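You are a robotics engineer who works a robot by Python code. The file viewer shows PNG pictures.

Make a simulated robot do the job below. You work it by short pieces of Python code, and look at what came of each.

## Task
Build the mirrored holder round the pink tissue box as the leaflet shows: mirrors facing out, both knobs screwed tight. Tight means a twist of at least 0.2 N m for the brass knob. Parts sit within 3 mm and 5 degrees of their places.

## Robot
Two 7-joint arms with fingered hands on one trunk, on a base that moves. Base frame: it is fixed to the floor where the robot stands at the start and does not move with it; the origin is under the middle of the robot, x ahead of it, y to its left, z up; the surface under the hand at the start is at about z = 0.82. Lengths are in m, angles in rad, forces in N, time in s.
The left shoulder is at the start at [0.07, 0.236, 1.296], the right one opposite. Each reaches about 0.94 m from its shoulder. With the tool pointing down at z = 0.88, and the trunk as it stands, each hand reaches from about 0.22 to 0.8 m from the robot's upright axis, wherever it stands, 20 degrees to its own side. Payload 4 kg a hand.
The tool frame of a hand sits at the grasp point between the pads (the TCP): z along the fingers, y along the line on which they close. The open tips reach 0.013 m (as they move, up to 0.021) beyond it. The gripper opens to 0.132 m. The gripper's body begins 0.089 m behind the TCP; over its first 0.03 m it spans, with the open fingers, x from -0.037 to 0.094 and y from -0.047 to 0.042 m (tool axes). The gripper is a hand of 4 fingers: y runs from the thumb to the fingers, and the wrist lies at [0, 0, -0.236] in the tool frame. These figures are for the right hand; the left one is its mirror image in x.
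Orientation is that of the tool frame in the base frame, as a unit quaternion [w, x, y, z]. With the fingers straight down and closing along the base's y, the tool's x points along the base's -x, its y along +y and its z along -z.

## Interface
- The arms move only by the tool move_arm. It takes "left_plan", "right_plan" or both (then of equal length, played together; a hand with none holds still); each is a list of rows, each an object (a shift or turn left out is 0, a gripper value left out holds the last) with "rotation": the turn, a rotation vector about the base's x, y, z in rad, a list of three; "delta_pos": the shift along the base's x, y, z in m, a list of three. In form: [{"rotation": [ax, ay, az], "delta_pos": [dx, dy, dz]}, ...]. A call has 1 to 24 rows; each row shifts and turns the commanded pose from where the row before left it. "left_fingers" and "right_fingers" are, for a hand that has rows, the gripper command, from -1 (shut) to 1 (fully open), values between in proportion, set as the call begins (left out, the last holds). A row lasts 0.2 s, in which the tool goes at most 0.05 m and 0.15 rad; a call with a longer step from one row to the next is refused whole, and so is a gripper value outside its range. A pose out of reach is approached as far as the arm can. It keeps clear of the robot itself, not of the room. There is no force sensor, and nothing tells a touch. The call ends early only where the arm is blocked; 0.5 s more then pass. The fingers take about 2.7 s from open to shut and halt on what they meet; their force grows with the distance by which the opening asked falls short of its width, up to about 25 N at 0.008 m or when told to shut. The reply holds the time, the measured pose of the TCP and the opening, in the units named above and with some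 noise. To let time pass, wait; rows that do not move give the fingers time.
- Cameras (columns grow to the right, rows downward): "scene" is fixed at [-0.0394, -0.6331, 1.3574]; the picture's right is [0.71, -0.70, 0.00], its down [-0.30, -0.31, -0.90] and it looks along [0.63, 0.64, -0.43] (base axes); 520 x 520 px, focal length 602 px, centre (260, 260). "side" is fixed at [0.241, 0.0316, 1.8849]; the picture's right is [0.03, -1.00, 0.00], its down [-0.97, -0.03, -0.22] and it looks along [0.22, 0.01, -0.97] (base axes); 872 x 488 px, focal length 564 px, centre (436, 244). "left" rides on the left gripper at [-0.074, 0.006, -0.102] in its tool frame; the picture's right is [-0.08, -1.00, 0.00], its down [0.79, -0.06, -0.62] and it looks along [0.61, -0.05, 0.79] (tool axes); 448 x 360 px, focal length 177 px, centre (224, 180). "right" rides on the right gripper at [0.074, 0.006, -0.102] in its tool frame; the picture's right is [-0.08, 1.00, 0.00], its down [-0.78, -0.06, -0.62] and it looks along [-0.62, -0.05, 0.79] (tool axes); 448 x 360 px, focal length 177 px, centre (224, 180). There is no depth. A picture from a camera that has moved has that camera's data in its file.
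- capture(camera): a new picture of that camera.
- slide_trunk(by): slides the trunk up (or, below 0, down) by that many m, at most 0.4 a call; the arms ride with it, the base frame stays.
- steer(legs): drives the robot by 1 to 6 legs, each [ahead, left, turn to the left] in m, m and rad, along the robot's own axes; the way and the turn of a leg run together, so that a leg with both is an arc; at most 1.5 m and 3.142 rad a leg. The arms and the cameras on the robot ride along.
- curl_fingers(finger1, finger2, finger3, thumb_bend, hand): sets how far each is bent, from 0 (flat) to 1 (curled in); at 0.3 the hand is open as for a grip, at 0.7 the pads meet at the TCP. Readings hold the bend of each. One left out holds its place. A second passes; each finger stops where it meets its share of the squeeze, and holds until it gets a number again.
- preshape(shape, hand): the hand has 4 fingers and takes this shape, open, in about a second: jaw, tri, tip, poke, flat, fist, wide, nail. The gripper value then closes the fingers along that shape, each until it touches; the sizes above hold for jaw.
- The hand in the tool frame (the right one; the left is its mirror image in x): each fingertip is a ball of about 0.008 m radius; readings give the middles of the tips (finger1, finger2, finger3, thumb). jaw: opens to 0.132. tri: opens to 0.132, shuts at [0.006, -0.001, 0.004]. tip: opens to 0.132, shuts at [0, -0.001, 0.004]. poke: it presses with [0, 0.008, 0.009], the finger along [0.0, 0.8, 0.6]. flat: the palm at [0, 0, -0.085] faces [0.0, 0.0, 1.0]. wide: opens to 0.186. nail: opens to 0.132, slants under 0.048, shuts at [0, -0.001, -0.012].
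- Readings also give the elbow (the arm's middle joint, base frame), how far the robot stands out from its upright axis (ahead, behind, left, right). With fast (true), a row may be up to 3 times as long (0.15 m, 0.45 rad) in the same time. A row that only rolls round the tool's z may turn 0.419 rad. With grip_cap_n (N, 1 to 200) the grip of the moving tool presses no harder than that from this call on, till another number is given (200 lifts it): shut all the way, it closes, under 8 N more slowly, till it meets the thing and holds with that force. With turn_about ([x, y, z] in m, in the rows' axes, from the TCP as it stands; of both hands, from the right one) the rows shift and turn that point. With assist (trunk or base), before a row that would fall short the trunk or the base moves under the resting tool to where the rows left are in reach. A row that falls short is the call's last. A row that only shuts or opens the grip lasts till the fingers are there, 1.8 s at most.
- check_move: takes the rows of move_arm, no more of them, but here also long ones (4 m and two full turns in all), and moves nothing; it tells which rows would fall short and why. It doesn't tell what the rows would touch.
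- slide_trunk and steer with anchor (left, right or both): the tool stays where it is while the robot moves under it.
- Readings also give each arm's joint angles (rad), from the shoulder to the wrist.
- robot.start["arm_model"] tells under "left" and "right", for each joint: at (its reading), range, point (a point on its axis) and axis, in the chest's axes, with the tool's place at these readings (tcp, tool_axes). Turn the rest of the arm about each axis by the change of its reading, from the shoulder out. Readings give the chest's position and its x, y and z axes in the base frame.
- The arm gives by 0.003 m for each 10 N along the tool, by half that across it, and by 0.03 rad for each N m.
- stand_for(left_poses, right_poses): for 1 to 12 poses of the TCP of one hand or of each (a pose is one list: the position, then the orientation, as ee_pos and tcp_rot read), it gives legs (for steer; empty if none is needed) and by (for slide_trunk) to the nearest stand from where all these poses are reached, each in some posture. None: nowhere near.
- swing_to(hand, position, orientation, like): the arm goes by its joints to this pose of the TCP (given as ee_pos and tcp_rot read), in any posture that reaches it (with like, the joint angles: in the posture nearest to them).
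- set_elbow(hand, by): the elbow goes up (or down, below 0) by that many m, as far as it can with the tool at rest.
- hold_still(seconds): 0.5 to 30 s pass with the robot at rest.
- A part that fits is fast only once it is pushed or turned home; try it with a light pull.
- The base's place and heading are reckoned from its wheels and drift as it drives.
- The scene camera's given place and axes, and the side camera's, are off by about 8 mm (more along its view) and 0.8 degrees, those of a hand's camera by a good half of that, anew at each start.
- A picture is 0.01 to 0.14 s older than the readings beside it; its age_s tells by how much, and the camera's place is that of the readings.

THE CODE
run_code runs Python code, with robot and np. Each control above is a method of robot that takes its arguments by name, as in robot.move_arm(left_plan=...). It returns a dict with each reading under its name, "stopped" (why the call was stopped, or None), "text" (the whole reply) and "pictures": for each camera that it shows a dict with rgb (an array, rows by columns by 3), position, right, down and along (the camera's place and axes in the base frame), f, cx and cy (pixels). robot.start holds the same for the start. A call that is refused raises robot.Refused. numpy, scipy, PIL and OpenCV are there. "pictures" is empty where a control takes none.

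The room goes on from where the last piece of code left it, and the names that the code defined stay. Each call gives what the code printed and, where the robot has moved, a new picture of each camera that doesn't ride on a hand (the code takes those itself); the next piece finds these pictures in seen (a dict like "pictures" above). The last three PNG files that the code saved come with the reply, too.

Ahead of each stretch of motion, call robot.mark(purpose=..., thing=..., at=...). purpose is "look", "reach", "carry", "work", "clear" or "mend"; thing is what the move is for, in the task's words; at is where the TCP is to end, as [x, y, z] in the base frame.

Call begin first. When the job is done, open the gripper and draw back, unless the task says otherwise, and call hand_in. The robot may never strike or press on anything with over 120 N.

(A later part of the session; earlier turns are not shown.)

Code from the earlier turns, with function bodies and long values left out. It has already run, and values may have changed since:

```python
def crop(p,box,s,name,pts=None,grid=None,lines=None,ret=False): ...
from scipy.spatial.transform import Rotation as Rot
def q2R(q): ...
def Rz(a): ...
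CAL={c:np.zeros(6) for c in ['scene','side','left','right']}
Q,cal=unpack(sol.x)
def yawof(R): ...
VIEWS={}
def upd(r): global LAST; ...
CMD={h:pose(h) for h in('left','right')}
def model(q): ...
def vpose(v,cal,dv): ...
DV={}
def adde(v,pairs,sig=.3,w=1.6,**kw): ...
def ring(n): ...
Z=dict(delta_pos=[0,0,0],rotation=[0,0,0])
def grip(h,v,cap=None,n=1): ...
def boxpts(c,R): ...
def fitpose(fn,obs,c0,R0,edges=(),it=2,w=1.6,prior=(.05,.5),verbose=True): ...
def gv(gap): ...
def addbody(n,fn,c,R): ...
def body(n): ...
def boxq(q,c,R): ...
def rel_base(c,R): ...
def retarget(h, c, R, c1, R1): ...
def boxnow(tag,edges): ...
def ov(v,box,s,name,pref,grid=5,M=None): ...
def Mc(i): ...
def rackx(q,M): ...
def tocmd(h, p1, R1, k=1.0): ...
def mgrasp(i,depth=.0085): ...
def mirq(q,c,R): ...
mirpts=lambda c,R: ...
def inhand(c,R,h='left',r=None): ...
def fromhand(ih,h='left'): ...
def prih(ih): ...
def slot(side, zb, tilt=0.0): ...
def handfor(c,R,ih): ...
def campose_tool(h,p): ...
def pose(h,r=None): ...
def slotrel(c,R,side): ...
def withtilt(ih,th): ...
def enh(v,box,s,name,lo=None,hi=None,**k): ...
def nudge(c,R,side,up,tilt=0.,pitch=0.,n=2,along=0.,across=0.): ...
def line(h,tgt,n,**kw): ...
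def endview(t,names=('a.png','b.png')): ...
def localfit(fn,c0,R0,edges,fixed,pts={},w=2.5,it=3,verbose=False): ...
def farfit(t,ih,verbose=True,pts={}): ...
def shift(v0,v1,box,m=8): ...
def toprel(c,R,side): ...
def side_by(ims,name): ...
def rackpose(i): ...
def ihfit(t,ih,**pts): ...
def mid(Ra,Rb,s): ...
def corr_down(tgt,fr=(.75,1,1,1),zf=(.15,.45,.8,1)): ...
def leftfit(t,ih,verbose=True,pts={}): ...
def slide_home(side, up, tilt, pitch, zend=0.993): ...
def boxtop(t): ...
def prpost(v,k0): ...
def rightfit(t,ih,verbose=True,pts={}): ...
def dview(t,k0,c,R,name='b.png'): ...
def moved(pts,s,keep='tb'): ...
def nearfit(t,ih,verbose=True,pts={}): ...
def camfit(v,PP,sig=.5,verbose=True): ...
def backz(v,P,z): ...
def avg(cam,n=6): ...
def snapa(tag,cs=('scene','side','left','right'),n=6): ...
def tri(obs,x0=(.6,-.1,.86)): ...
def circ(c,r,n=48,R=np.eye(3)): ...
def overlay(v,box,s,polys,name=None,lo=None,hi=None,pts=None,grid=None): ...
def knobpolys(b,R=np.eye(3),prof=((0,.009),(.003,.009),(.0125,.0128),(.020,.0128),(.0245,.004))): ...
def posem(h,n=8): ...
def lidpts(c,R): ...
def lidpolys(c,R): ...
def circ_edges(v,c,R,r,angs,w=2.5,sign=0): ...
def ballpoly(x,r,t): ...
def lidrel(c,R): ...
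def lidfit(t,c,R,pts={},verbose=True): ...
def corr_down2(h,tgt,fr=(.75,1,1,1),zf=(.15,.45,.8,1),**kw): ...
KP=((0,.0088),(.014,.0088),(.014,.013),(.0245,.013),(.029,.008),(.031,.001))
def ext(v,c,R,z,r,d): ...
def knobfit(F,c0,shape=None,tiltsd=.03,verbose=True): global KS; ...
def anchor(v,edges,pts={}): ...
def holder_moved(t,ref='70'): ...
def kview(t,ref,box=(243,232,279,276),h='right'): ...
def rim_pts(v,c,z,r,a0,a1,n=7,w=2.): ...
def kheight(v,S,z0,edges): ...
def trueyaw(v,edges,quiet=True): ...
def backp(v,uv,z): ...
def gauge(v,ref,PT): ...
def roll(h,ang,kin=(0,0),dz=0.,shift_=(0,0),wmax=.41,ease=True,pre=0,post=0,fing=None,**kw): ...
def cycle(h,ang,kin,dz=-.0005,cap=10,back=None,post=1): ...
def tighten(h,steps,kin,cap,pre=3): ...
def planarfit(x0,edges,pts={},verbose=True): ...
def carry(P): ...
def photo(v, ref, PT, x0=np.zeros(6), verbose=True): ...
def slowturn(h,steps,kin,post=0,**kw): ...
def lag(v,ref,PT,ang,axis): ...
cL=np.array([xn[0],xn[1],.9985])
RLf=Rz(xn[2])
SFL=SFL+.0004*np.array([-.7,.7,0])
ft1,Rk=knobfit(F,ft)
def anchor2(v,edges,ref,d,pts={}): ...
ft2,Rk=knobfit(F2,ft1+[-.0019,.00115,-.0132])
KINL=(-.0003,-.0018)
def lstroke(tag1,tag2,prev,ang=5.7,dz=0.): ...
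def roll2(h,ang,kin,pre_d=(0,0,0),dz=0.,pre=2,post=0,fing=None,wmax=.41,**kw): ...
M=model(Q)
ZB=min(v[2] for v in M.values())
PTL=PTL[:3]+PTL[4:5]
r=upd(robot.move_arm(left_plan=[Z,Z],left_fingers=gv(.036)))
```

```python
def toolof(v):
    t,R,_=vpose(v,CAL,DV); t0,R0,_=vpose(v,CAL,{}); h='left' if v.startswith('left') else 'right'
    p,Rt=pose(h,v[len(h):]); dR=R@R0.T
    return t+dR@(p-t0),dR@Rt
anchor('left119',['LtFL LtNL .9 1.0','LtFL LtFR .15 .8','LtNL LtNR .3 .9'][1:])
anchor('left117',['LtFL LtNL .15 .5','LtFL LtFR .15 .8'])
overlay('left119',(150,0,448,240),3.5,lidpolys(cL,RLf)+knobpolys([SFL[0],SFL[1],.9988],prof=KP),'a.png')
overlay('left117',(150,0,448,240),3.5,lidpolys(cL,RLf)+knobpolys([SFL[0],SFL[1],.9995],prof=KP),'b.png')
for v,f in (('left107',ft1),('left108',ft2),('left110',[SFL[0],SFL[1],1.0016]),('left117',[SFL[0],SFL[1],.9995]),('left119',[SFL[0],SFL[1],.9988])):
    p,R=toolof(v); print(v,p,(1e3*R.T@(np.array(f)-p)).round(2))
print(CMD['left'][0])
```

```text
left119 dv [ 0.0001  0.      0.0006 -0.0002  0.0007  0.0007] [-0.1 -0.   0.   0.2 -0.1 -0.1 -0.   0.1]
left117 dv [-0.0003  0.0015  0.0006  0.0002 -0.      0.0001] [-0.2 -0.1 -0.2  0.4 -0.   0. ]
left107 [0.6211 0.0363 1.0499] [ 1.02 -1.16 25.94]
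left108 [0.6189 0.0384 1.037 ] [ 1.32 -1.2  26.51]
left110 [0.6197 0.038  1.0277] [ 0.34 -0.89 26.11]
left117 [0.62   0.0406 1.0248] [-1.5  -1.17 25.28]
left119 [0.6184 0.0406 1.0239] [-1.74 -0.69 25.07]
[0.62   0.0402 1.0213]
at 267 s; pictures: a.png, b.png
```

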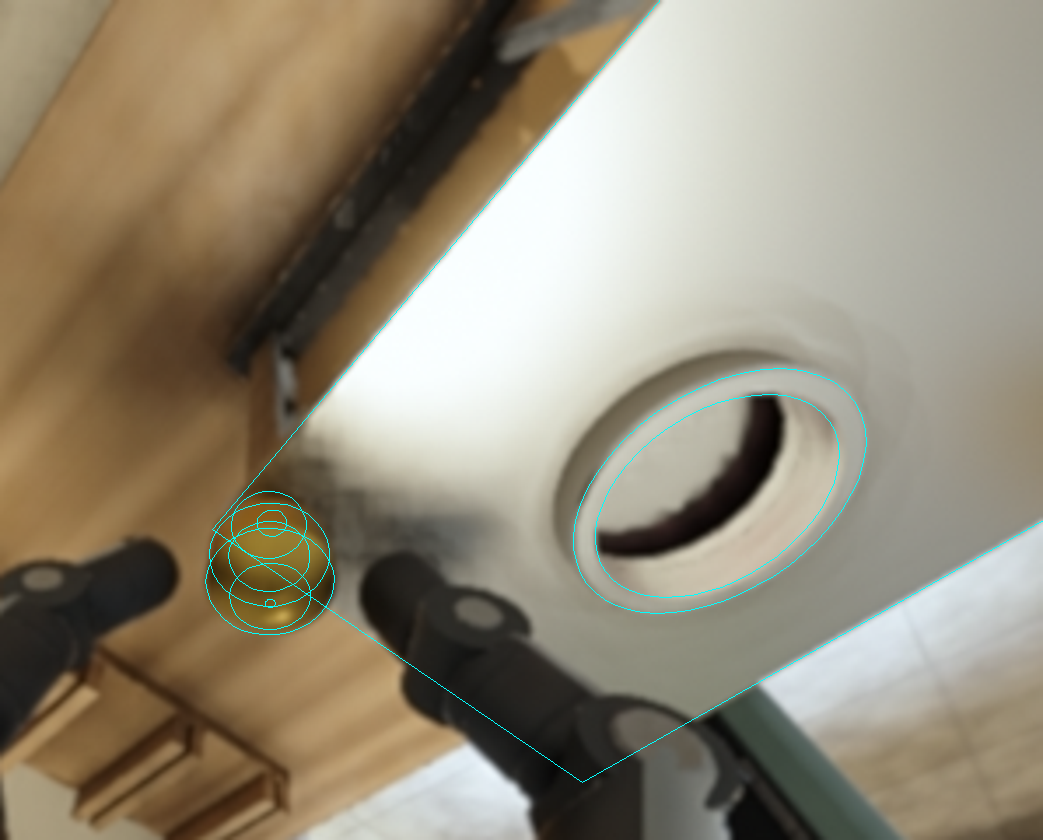

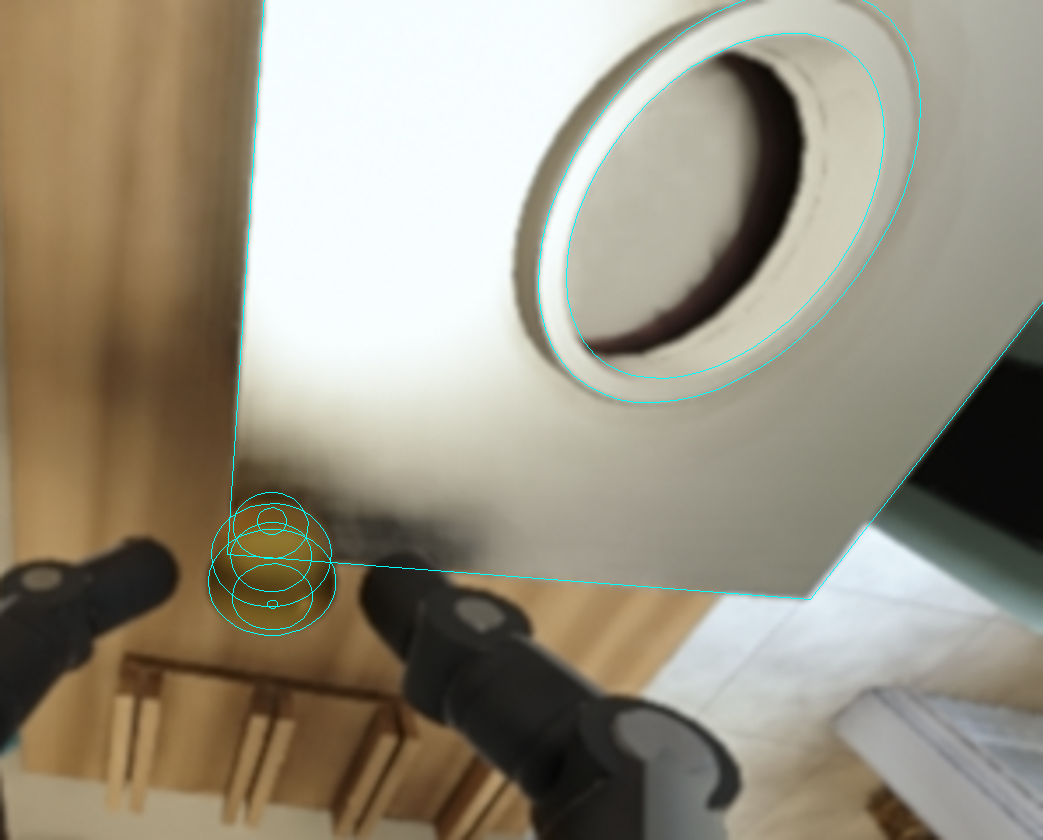

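```python
r=roll('left',5.7,kin=KINL,shift_=(.0007,-.0009),dz=.0002,post=1)
snapa('120',('scene','side','left')); holder_moved('120','96')
anchor('left120',['LtFL LtNL .15 .5','LtFL LtFR .15 .8'])
p,R=toolof('left120'); print(p,(1e3*R.T@(np.array([SFL[0],SFL[1],.9988])-p)).round(2))
print('knob shift',shift('scene117','scene120',(251,193,263,209)),'total',shift('scene113','scene120',(251,193,263,209)))
side_by([crop(VIEWS['scene117'][1],(232,182,276,226),16,None,grid=2,ret=True),crop(VIEWS['scene120'][1],(232,182,276,226),16,None,grid=2,ret=True)],'a.png')
side_by([enh('left117',(185,115,265,195),8,None,lo=0,hi=170,grid=5,ret=True),overlay('left120',(185,115,265,195),8,lidpolys(cL,RLf)+knobpolys([SFL[0],SFL[1],.9988],prof=KP)[:4],None,lo=0,hi=170,grid=5)],'b.png')
```

```text
t 270.8 z 1.0242 gap 0.0354 q7 2.852 err mm [-2.7 -2.4  2.7] mrad [ 0.4 -1.8 -0.8] by rot -0.7 [[-0.0233, 0.1028, -0.0119], [0.0, 0.0262, 0.0067], [0.0226, 0.0993, -0.0097], [-0.0002, -0.0277, 0.0037]]
holder px: scene base near [-0.02  0.06] left [-0.08 -0.  ] right [-0.02 -0.01] side base NL [-0.11  0.08]
left120 dv [ 0.0009  0.0016  0.0005  0.0002 -0.0003  0.0008] [-0.4 -0.3  1.1 -0.   0.1]
[0.6195 0.0376 1.0247] [ 1.31 -0.15 25.89]
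knob shift [0.4532 0.8428] total [0.0512 1.6305]
at 271 s; pictures: scene, side, a.png, b.png
```

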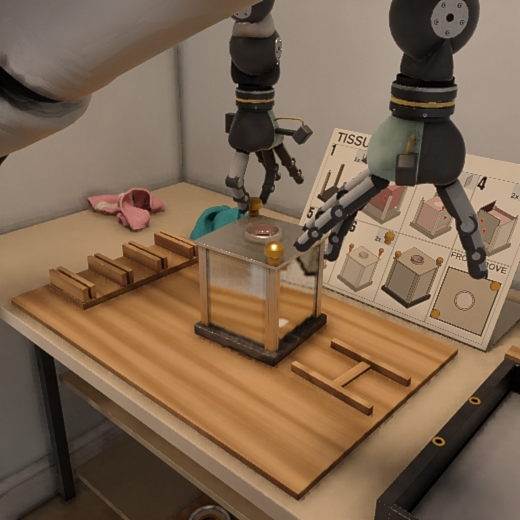

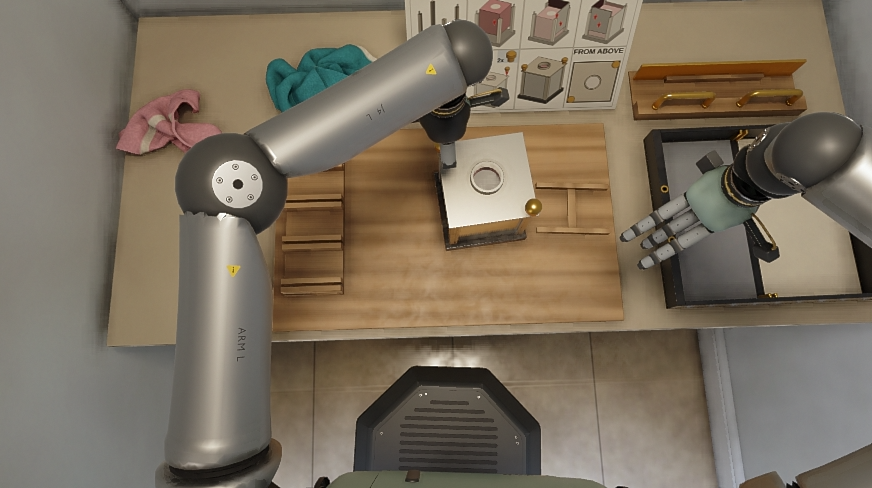

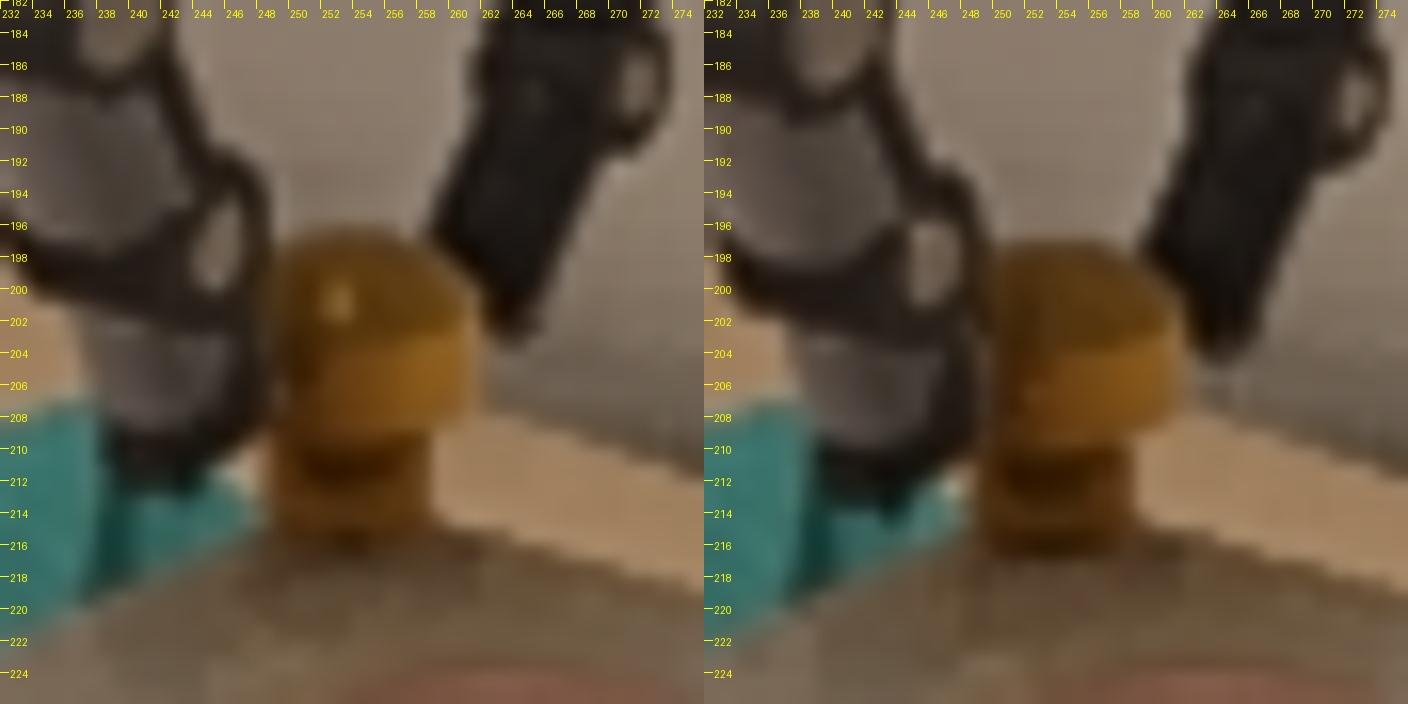

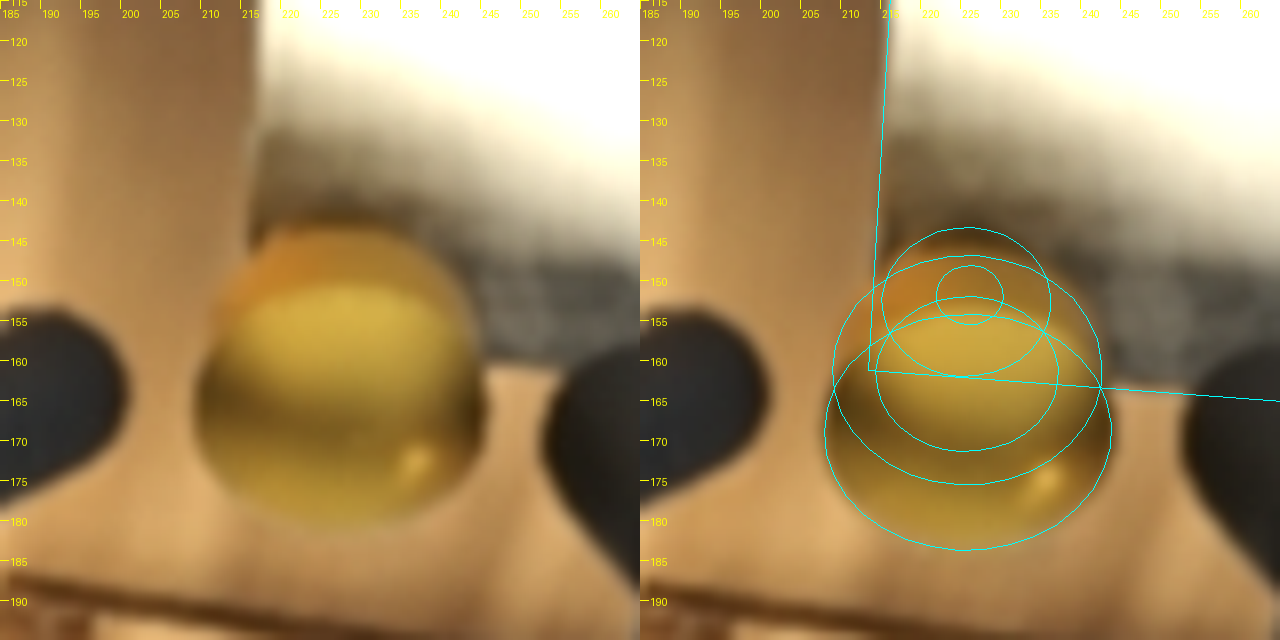

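```python
def stroke(h,steps,kin,pre=0,post=1,dz=0.,**kw):
    p,R=CMD[h]; off=R@[kin[0],kin[1],0]; off[2]=0; ang=-sum(steps)
    rows=[Z]*pre+[dict(delta_pos=[0,0,dz*s/-ang],rotation=[0,0,-s]) for s in steps]+[Z]*post
    r=upd(robot.move_arm(**{h+'_plan':rows},turn_about=off.tolist(),**kw))
    CMD[h]=(p+off-Rz(ang)@off+[0,0,dz],Rz(ang)@R); pm,Rm=pose(h)
    print('t',r['clock'],'yaw',round(yawof(CMD[h][1]),3),'gap',r[h+'_finger_gap'],'q7',r[h+'_joint angles'][6],'err mm',(1e3*(pm-CMD[h][0])).round(1),'mrad',(1e3*Rot.from_matrix(Rm@CMD[h][1].T).as_rotvec()).round(1),'by rot',(1e3*Rot.from_matrix(q2R(r[h+'_tcp_rot'])@CMD[h][1].T).as_rotvec()[2]).round(1),r[h+'_fingertips'],r['stopped'])
    return r
r=stroke('left',[.2]+[.4]*7+[.2,.07,.03],KINL,pre=2,post=1,left_fingers=gv(.017),grip_cap_n=10)
snapa('121',('scene','side','left')); holder_moved('121','96')
side_by([crop(VIEWS['scene120'][1],(232,182,276,226),16,None,grid=2,ret=True),overlay('scene121',(232,182,276,226),16,[circ([SFL[0],SFL[1],.9985],.0088)],None,grid=2)],'a.png')
side_by([enh('left118',(185,115,265,195),8,None,lo=0,hi=170,grid=5,ret=True),enh('left121',(185,115,265,195),8,None,lo=0,hi=170,grid=5,ret=True)],'b.png')
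crop(VIEWS['left121'][1],(0,0,448,360),2.2,'c.png',grid=20)
```

```text
t 274.4 yaw 1.6 gap 0.0211 q7 -0.304 err mm [-1.3  0.7  2.1] mrad [ 7.9 -1.  -4.3] by rot -3.7 [[-0.0229, 0.0779, 0.0021], [0.0002, 0.0168, 0.0051], [0.0228, 0.0827, 0.0022], [0.0, -0.022, 0.0038]] None
holder px: scene base near [0.01 0.06] left [0.03 0.08] right [-0.02  0.02] side base NL [-0.11  0.06]
at 274 s; pictures: scene, side, a.png, b.png, c.png
```

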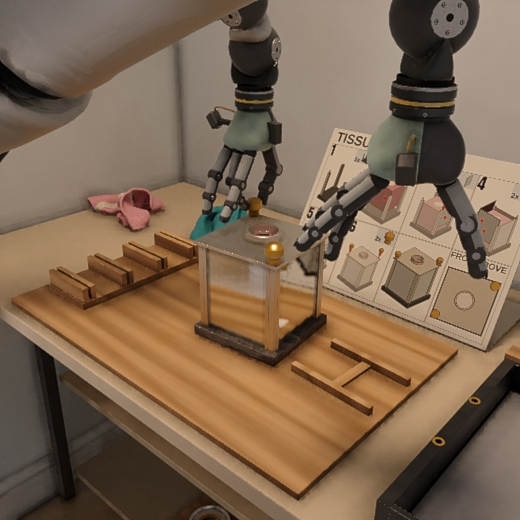

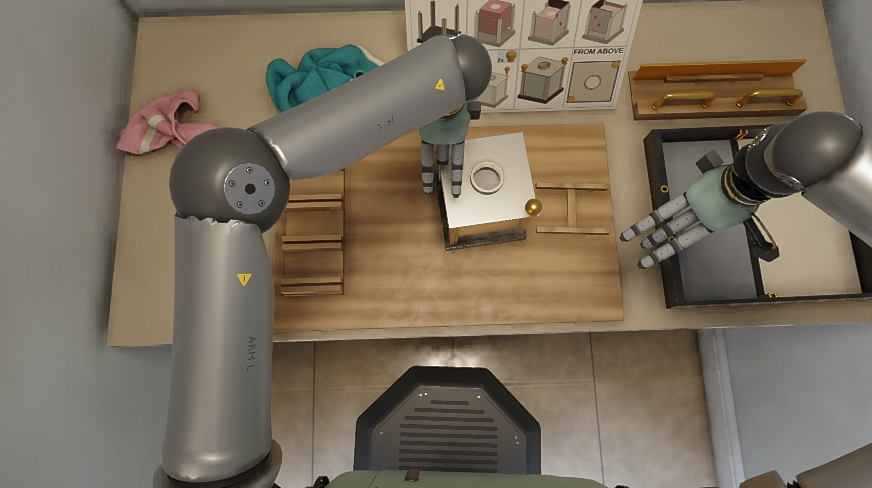

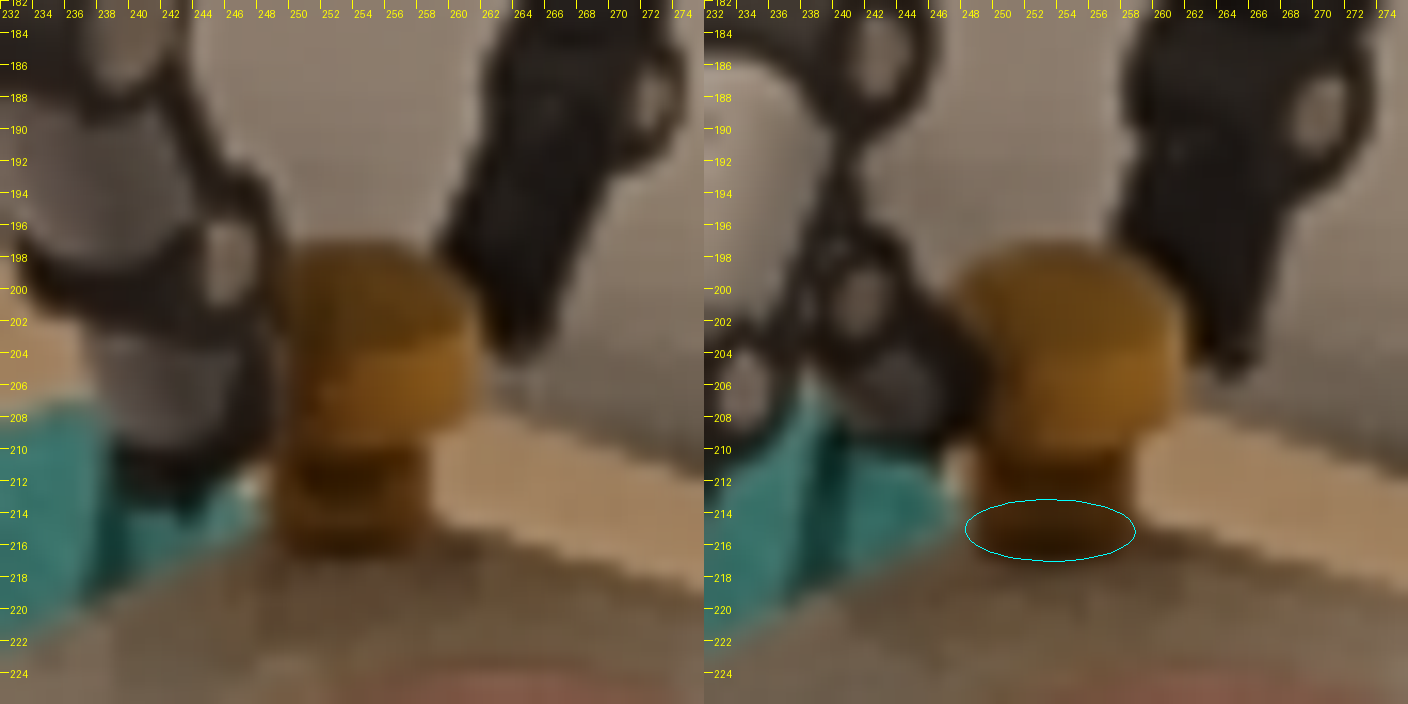

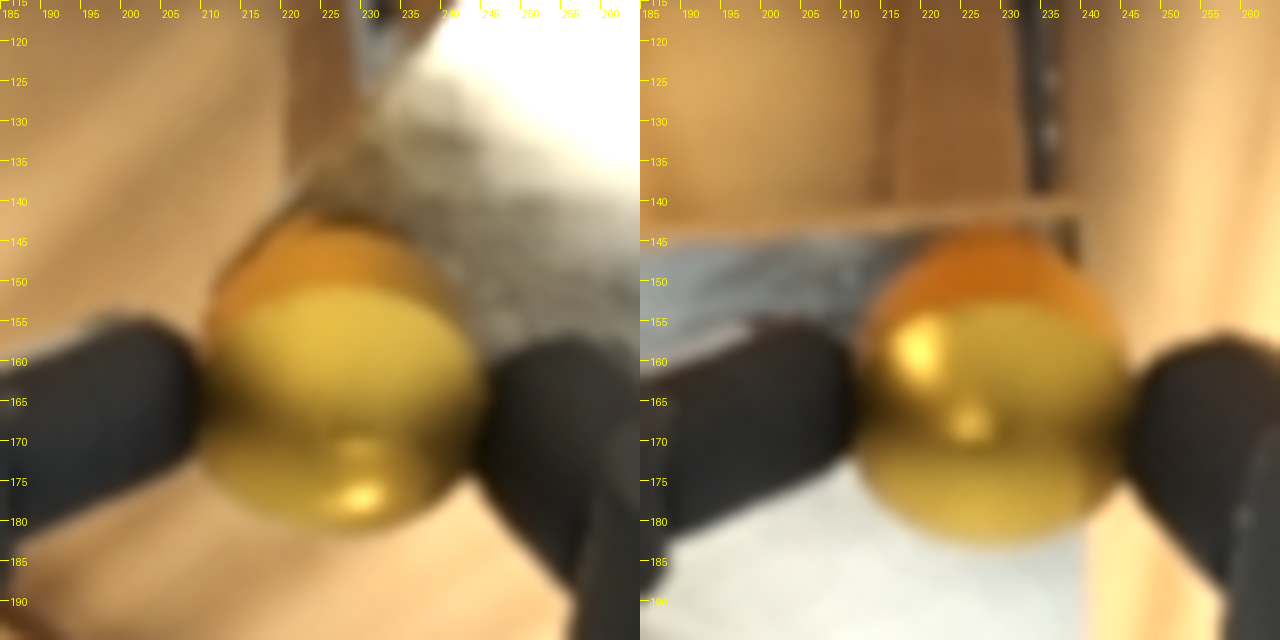

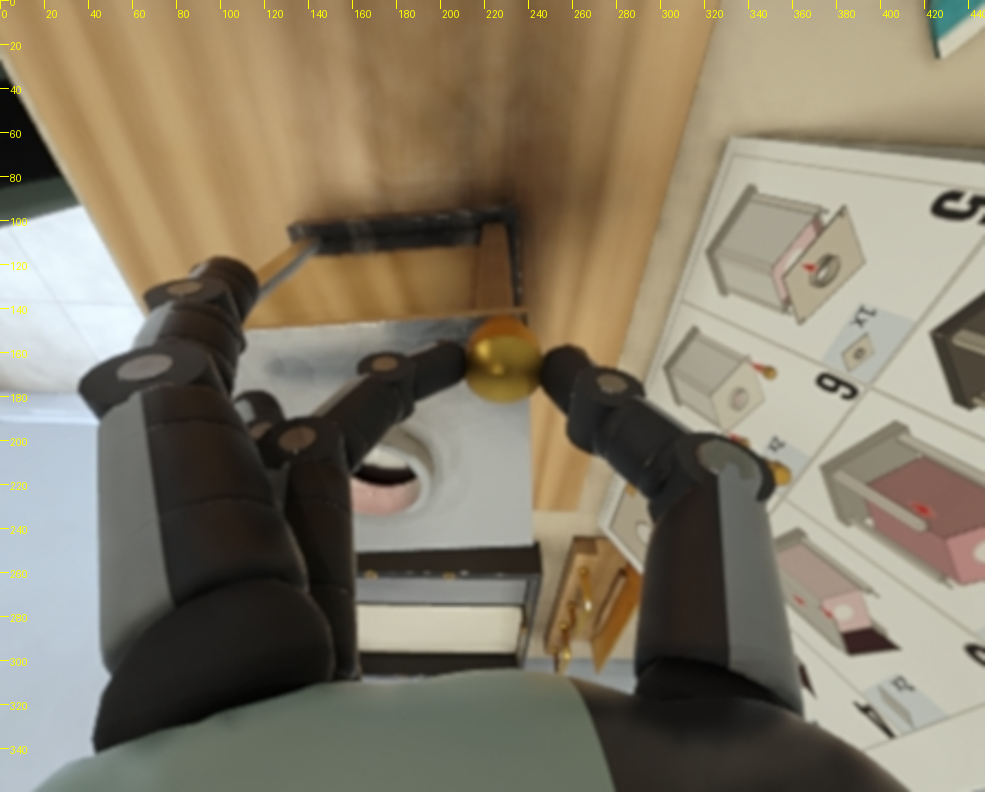

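```python
r=stroke('left',[.2,.35,.3,.15,.07,.03],KINL,post=1,dz=-.0002)
snapa('122',('scene','side','left')); holder_moved('122','96')
side_by([crop(VIEWS['scene121'][1],(232,182,276,226),16,None,grid=2,ret=True),overlay('scene122',(232,182,276,226),16,[circ([SFL[0],SFL[1],.9985],.0088)],None,grid=2)],'a.png')
side_by([enh('left121',(185,115,265,195),8,None,lo=0,hi=170,grid=5,ret=True),enh('left122',(185,115,265,195),8,None,lo=0,hi=170,grid=5,ret=True)],'b.png')
crop(VIEWS['left122'][1],(0,0,448,360),2.2,'c.png',grid=20)
```

```text
t 276.0 yaw 0.5 gap 0.0208 q7 -1.393 err mm [-1.3 -0.1  1.7] mrad [ 3.6 -0.1 -0.3] by rot 1.1 [[-0.0229, 0.0779, 0.0021], [0.0004, 0.0175, 0.0054], [0.0228, 0.0827, 0.0022], [0.0002, -0.0204, 0.0039]] None
holder px: scene base near [0.   0.07] left [0.01 0.03] right [-0.03  0.01] side base NL [-0.06  0.07]
at 276 s; pictures: scene, side, a.png, b.png, c.png
```

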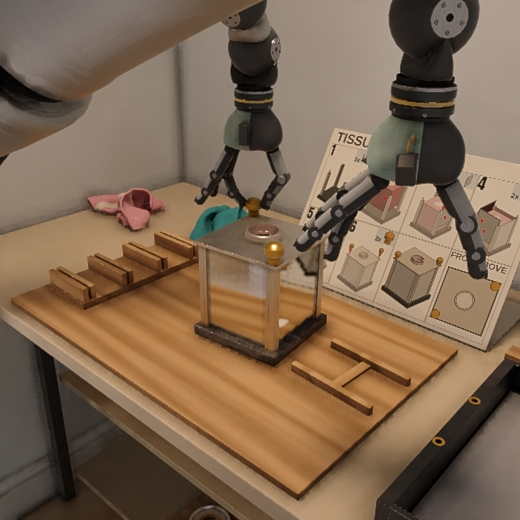

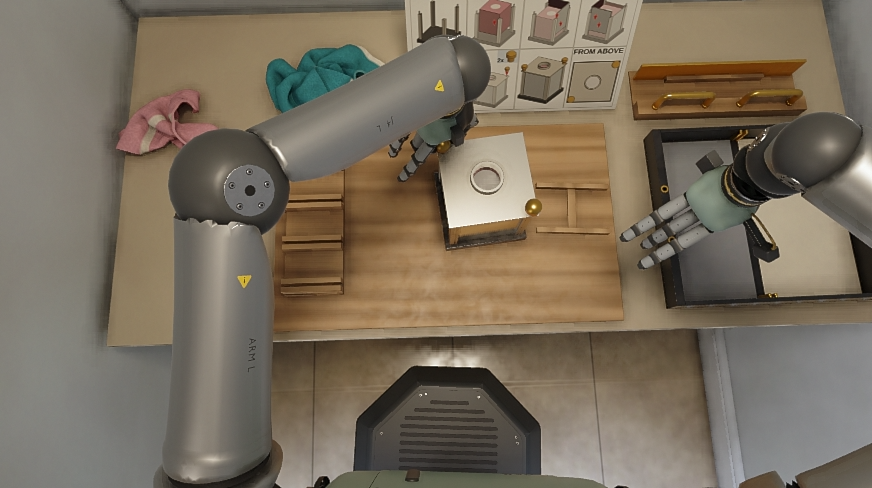

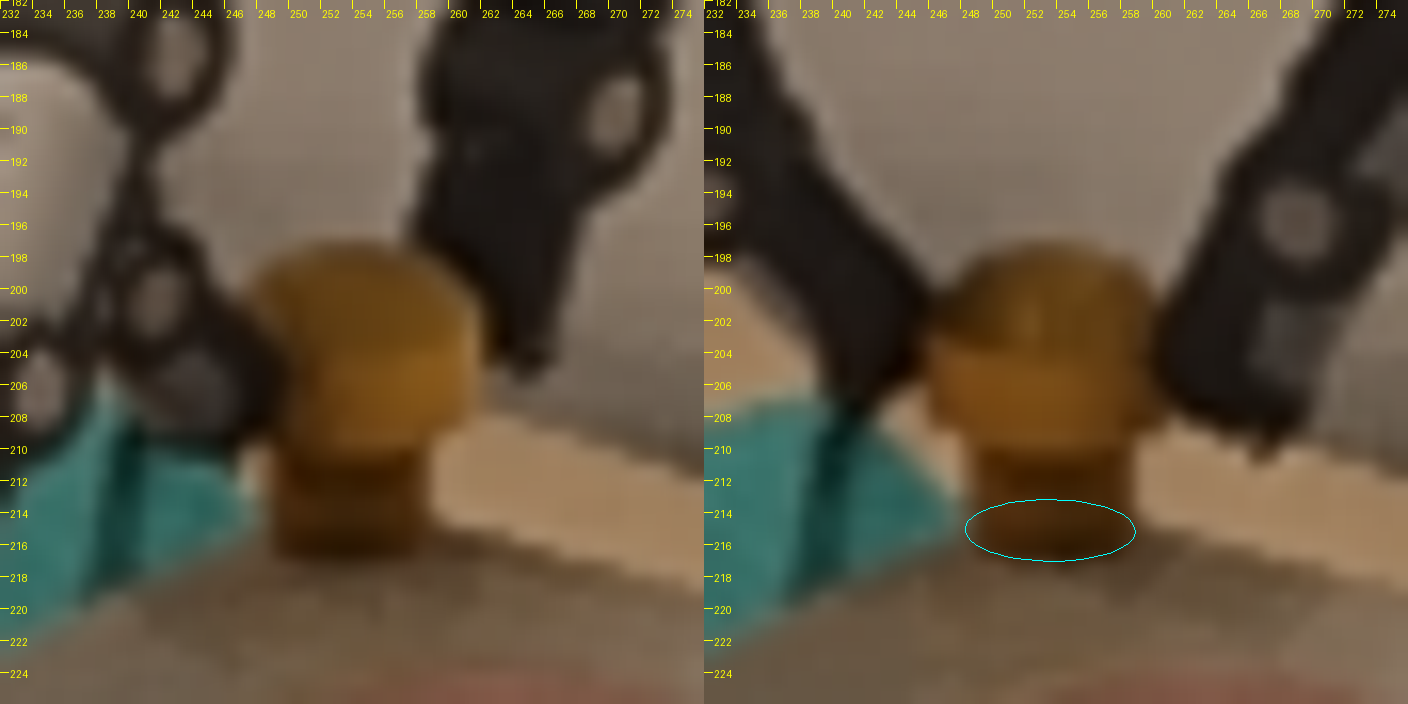

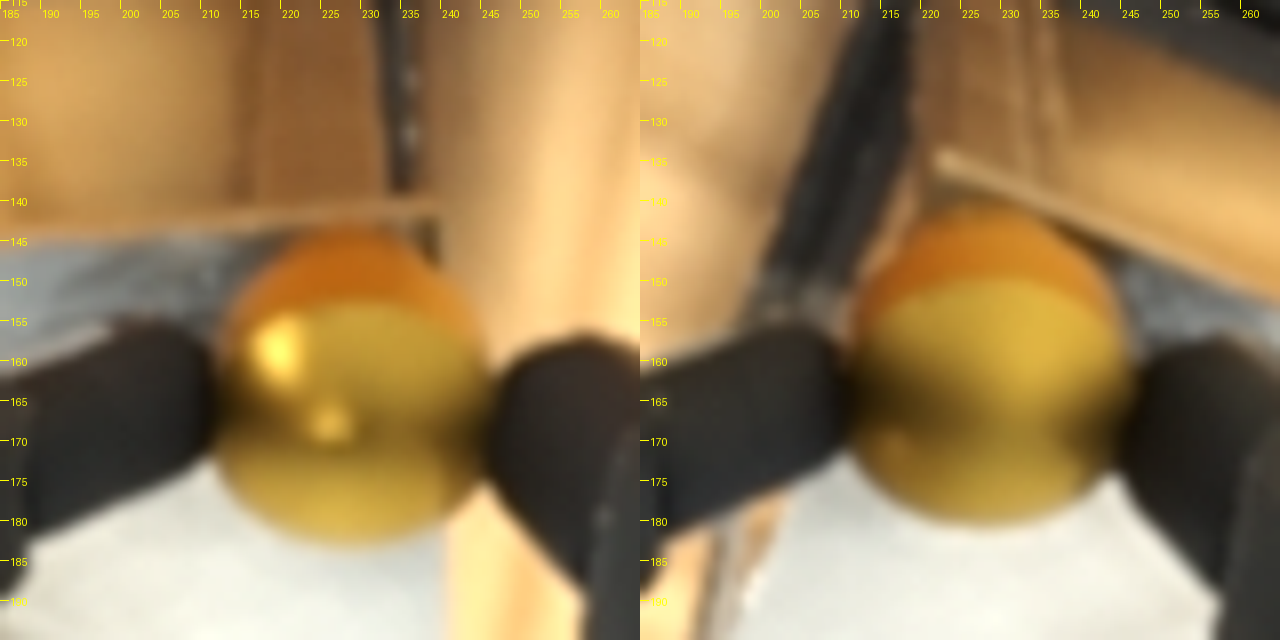

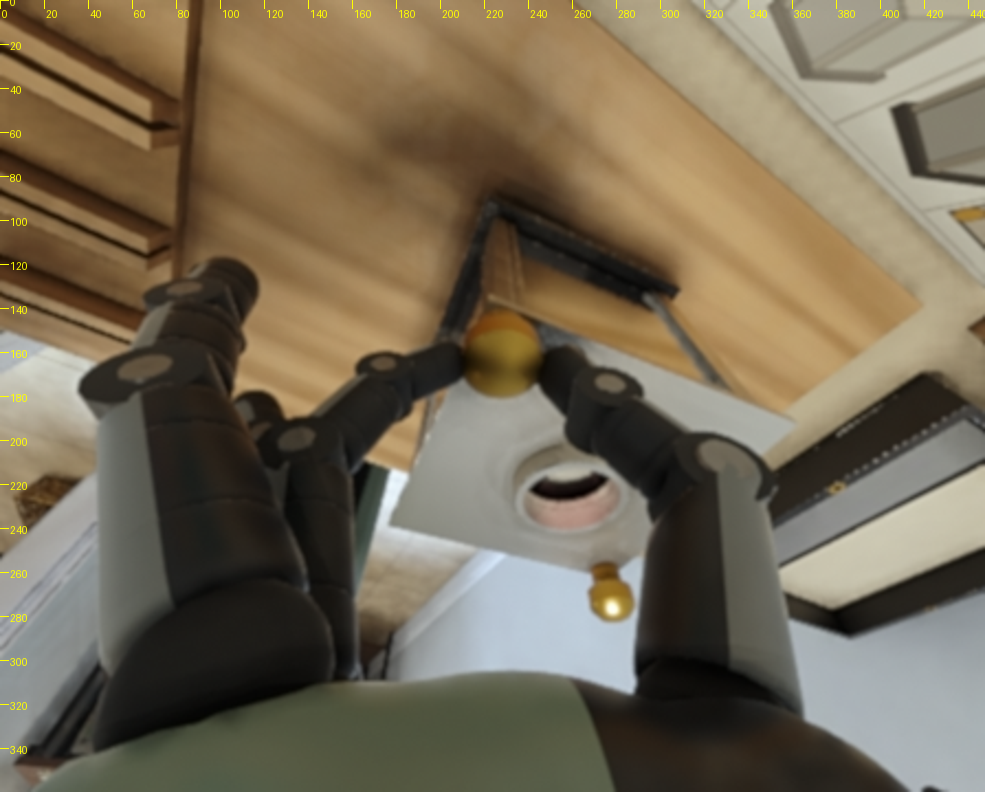

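```python
r=upd(robot.move_arm(left_plan=[Z,Z],left_fingers=gv(.033))); print(r['clock'],r['left_finger_gap'],r['left_joint angles'])
snapa('123',('scene','side','left'))
PTL=[((5,5,90,115),ZB+.012),((345,2,445,85),'leaf'),((345,170,445,215),.86),((175,205,285,245),1.0),((215,88,310,135),.85)]
x=photo('left123','left122',PTL)
for k in range(len(PTL)): photo('left123','left122',PTL[:k]+PTL[k+1:])
anchor('left123',['LtFL LtFR .2 .3','LtFL LtFR .85 .98','LtNL LtNR .05 .7','LtFL LtNL .55 .95'])
p,R=toolof('left123'); kk=R.T@(np.array([SFL[0],SFL[1],.9985])-p); print(p,(1e3*kk).round(2), CMD['left'][0])
side_by([enh('left122',(185,115,265,195),8,None,lo=0,hi=170,grid=5,ret=True),overlay('left123',(185,115,265,195),8,lidpolys(cL,RLf)+knobpolys([SFL[0],SFL[1],.9985],prof=KP)[:4],None,lo=0,hi=170,grid=5)],'b.png')
overlay('left123',(140,80,400,300),4,lidpolys(cL,RLf),'a.png')
```

```text
277.6 0.0318 [2.005, 0.038, -2.246, 1.279, -1.054, 0.595, -1.391]
left123 vs left122 cam shift mm [-0.71  0.08  0.15] turn mrad [-0.6  1.5 -2.2] rms 0.102
left123 vs left122 cam shift mm [-0.95  0.1  -0.  ] turn mrad [-1.   0.9 -1.8] rms 0.111
left123 vs left122 cam shift mm [-0.74  0.13  0.18] turn mrad [-0.7  1.3 -2. ] rms 0.115
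left123 vs left122 cam shift mm [-1.01 -0.21  0.18] turn mrad [ 0.4  0.4 -2.2] rms 0.094
left123 vs left122 cam shift mm [-0.5   0.14  0.18] turn mrad [-0.8  2.2 -2.3] rms 0.079
left123 vs left122 cam shift mm [-0.72  0.08  0.15] turn mrad [-0.6  1.5 -2.2] rms 0.107
left123 dv [-0.0002 -0.      0.0002  0.0001  0.0002 -0.0005] [-0.   0.1 -0.1  0.1 -0.1 -0.1 -0.   0.1  0.   0.1  0.2 -0.1 -0.1 -0.1]
[0.6165 0.0391 1.0246] [-2.23 -1.57 26.1 ] [0.6185 0.0392 1.0213]
at 278 s; pictures: scene, side, b.png, a.png
```

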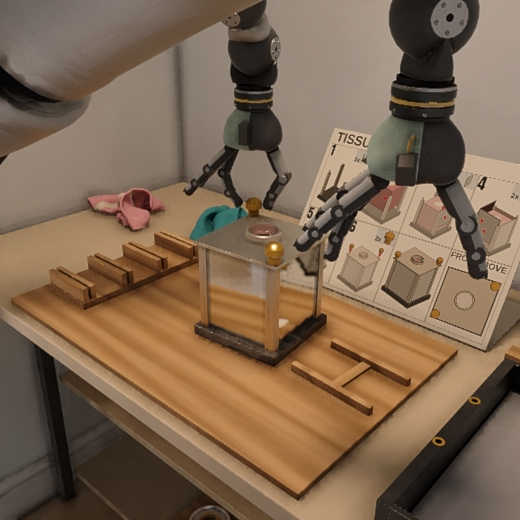

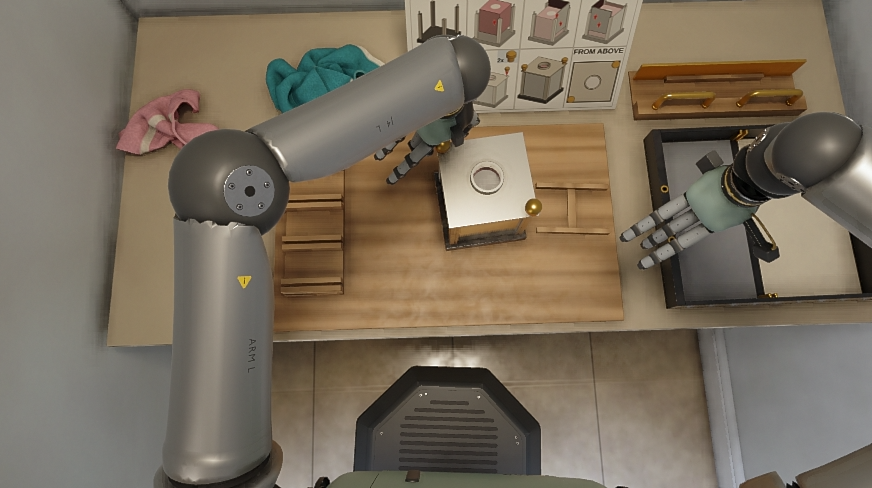

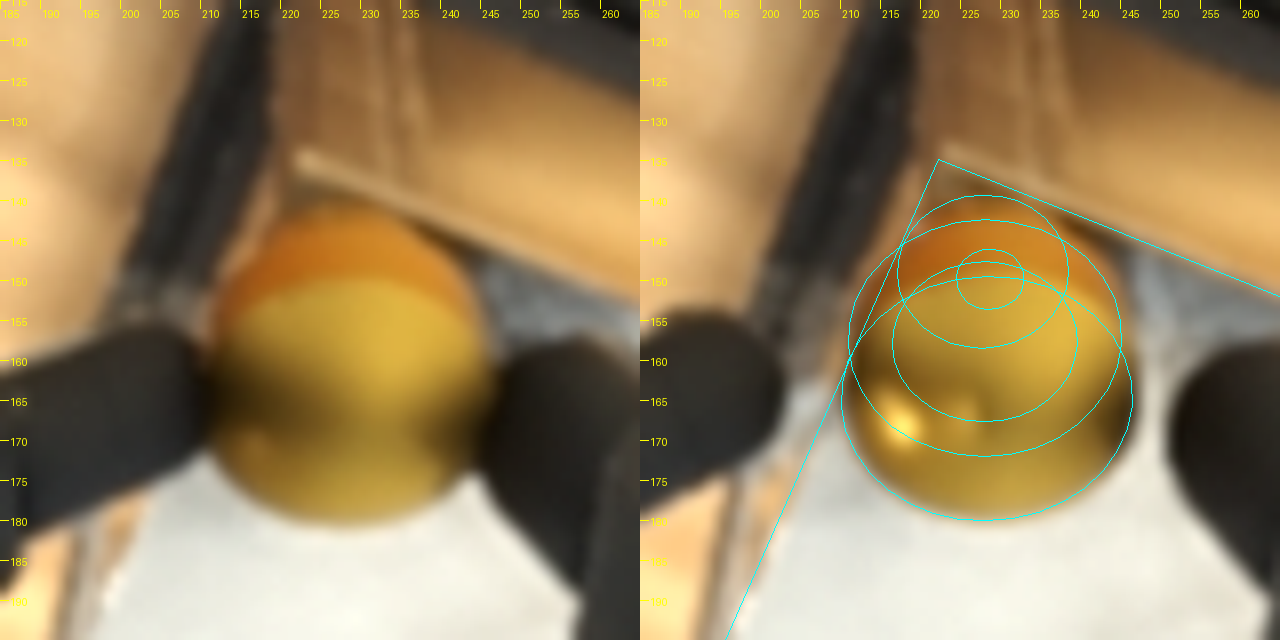

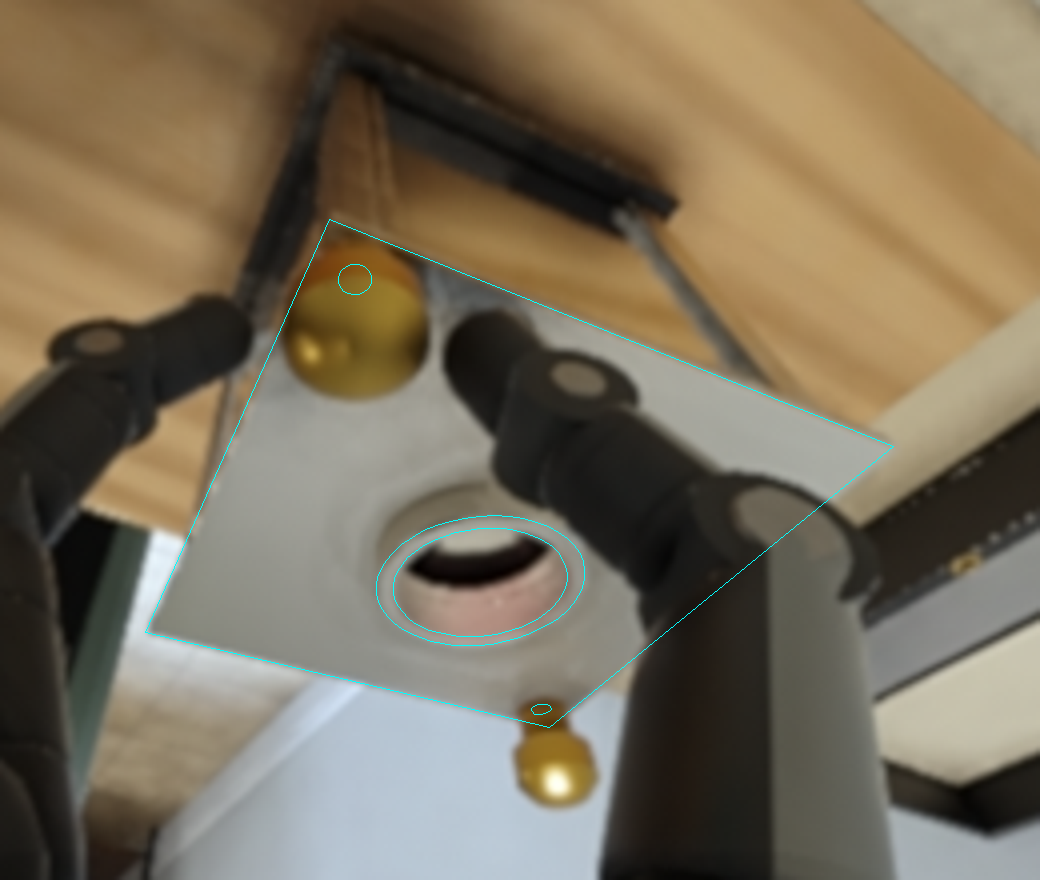

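```python
R0=CMD['left'][1]; sh=R0@[-.0022,0,0]
r=roll('left',.3,kin=(-.0022,-.0016),shift_=sh[:2],dz=-.0016,wmax=.15,ease=False,post=1)
snapa('124',('scene','side','left'))
anchor('left124',['LtFL LtFR .2 .3','LtFL LtFR .85 .98','LtNL LtNR .05 .7','LtFL LtNL .55 .95'])
p,R=toolof('left124'); kk=R.T@(np.array([SFL[0],SFL[1],.9985])-p); print(p,(1e3*kk).round(2), CMD['left'][0])
side_by([enh('left123',(185,115,265,195),8,None,lo=0,hi=170,grid=5,ret=True),overlay('left124',(185,115,265,195),8,lidpolys(cL,RLf)+knobpolys([SFL[0],SFL[1],.9985],prof=KP)[:4],None,lo=0,hi=170,grid=5)],'b.png')
crop(VIEWS['scene124'][1],(232,182,276,226),16,'a.png',grid=2)
overlay('left124',(0,0,448,360),2.2,lidpolys(cL,RLf),'c.png',grid=20)
```

```text
t 278.5 z 1.0217 gap 0.0318 q7 -1.138 err mm [-1.   1.1  2. ] mrad [3.4 1.3 3.9] by rot 5.6 [[-0.0229, 0.1018, -0.0126], [-0.0002, 0.024, 0.0061], [0.0221, 0.1025, -0.0116], [0.0005, -0.0272, 0.0042]]
left124 dv [-0.0004 -0.0005  0.0016 -0.0007  0.0009 -0.0002] [ 0.1 -0.1 -0.  -0.1 -0.  -0.1  0.2 -0.1  0. ]
[0.619  0.0401 1.0233] [ 0.83 -1.07 24.77] [0.6204 0.0395 1.0197]
at 278 s; pictures: scene, side, b.png, a.png, c.png
```

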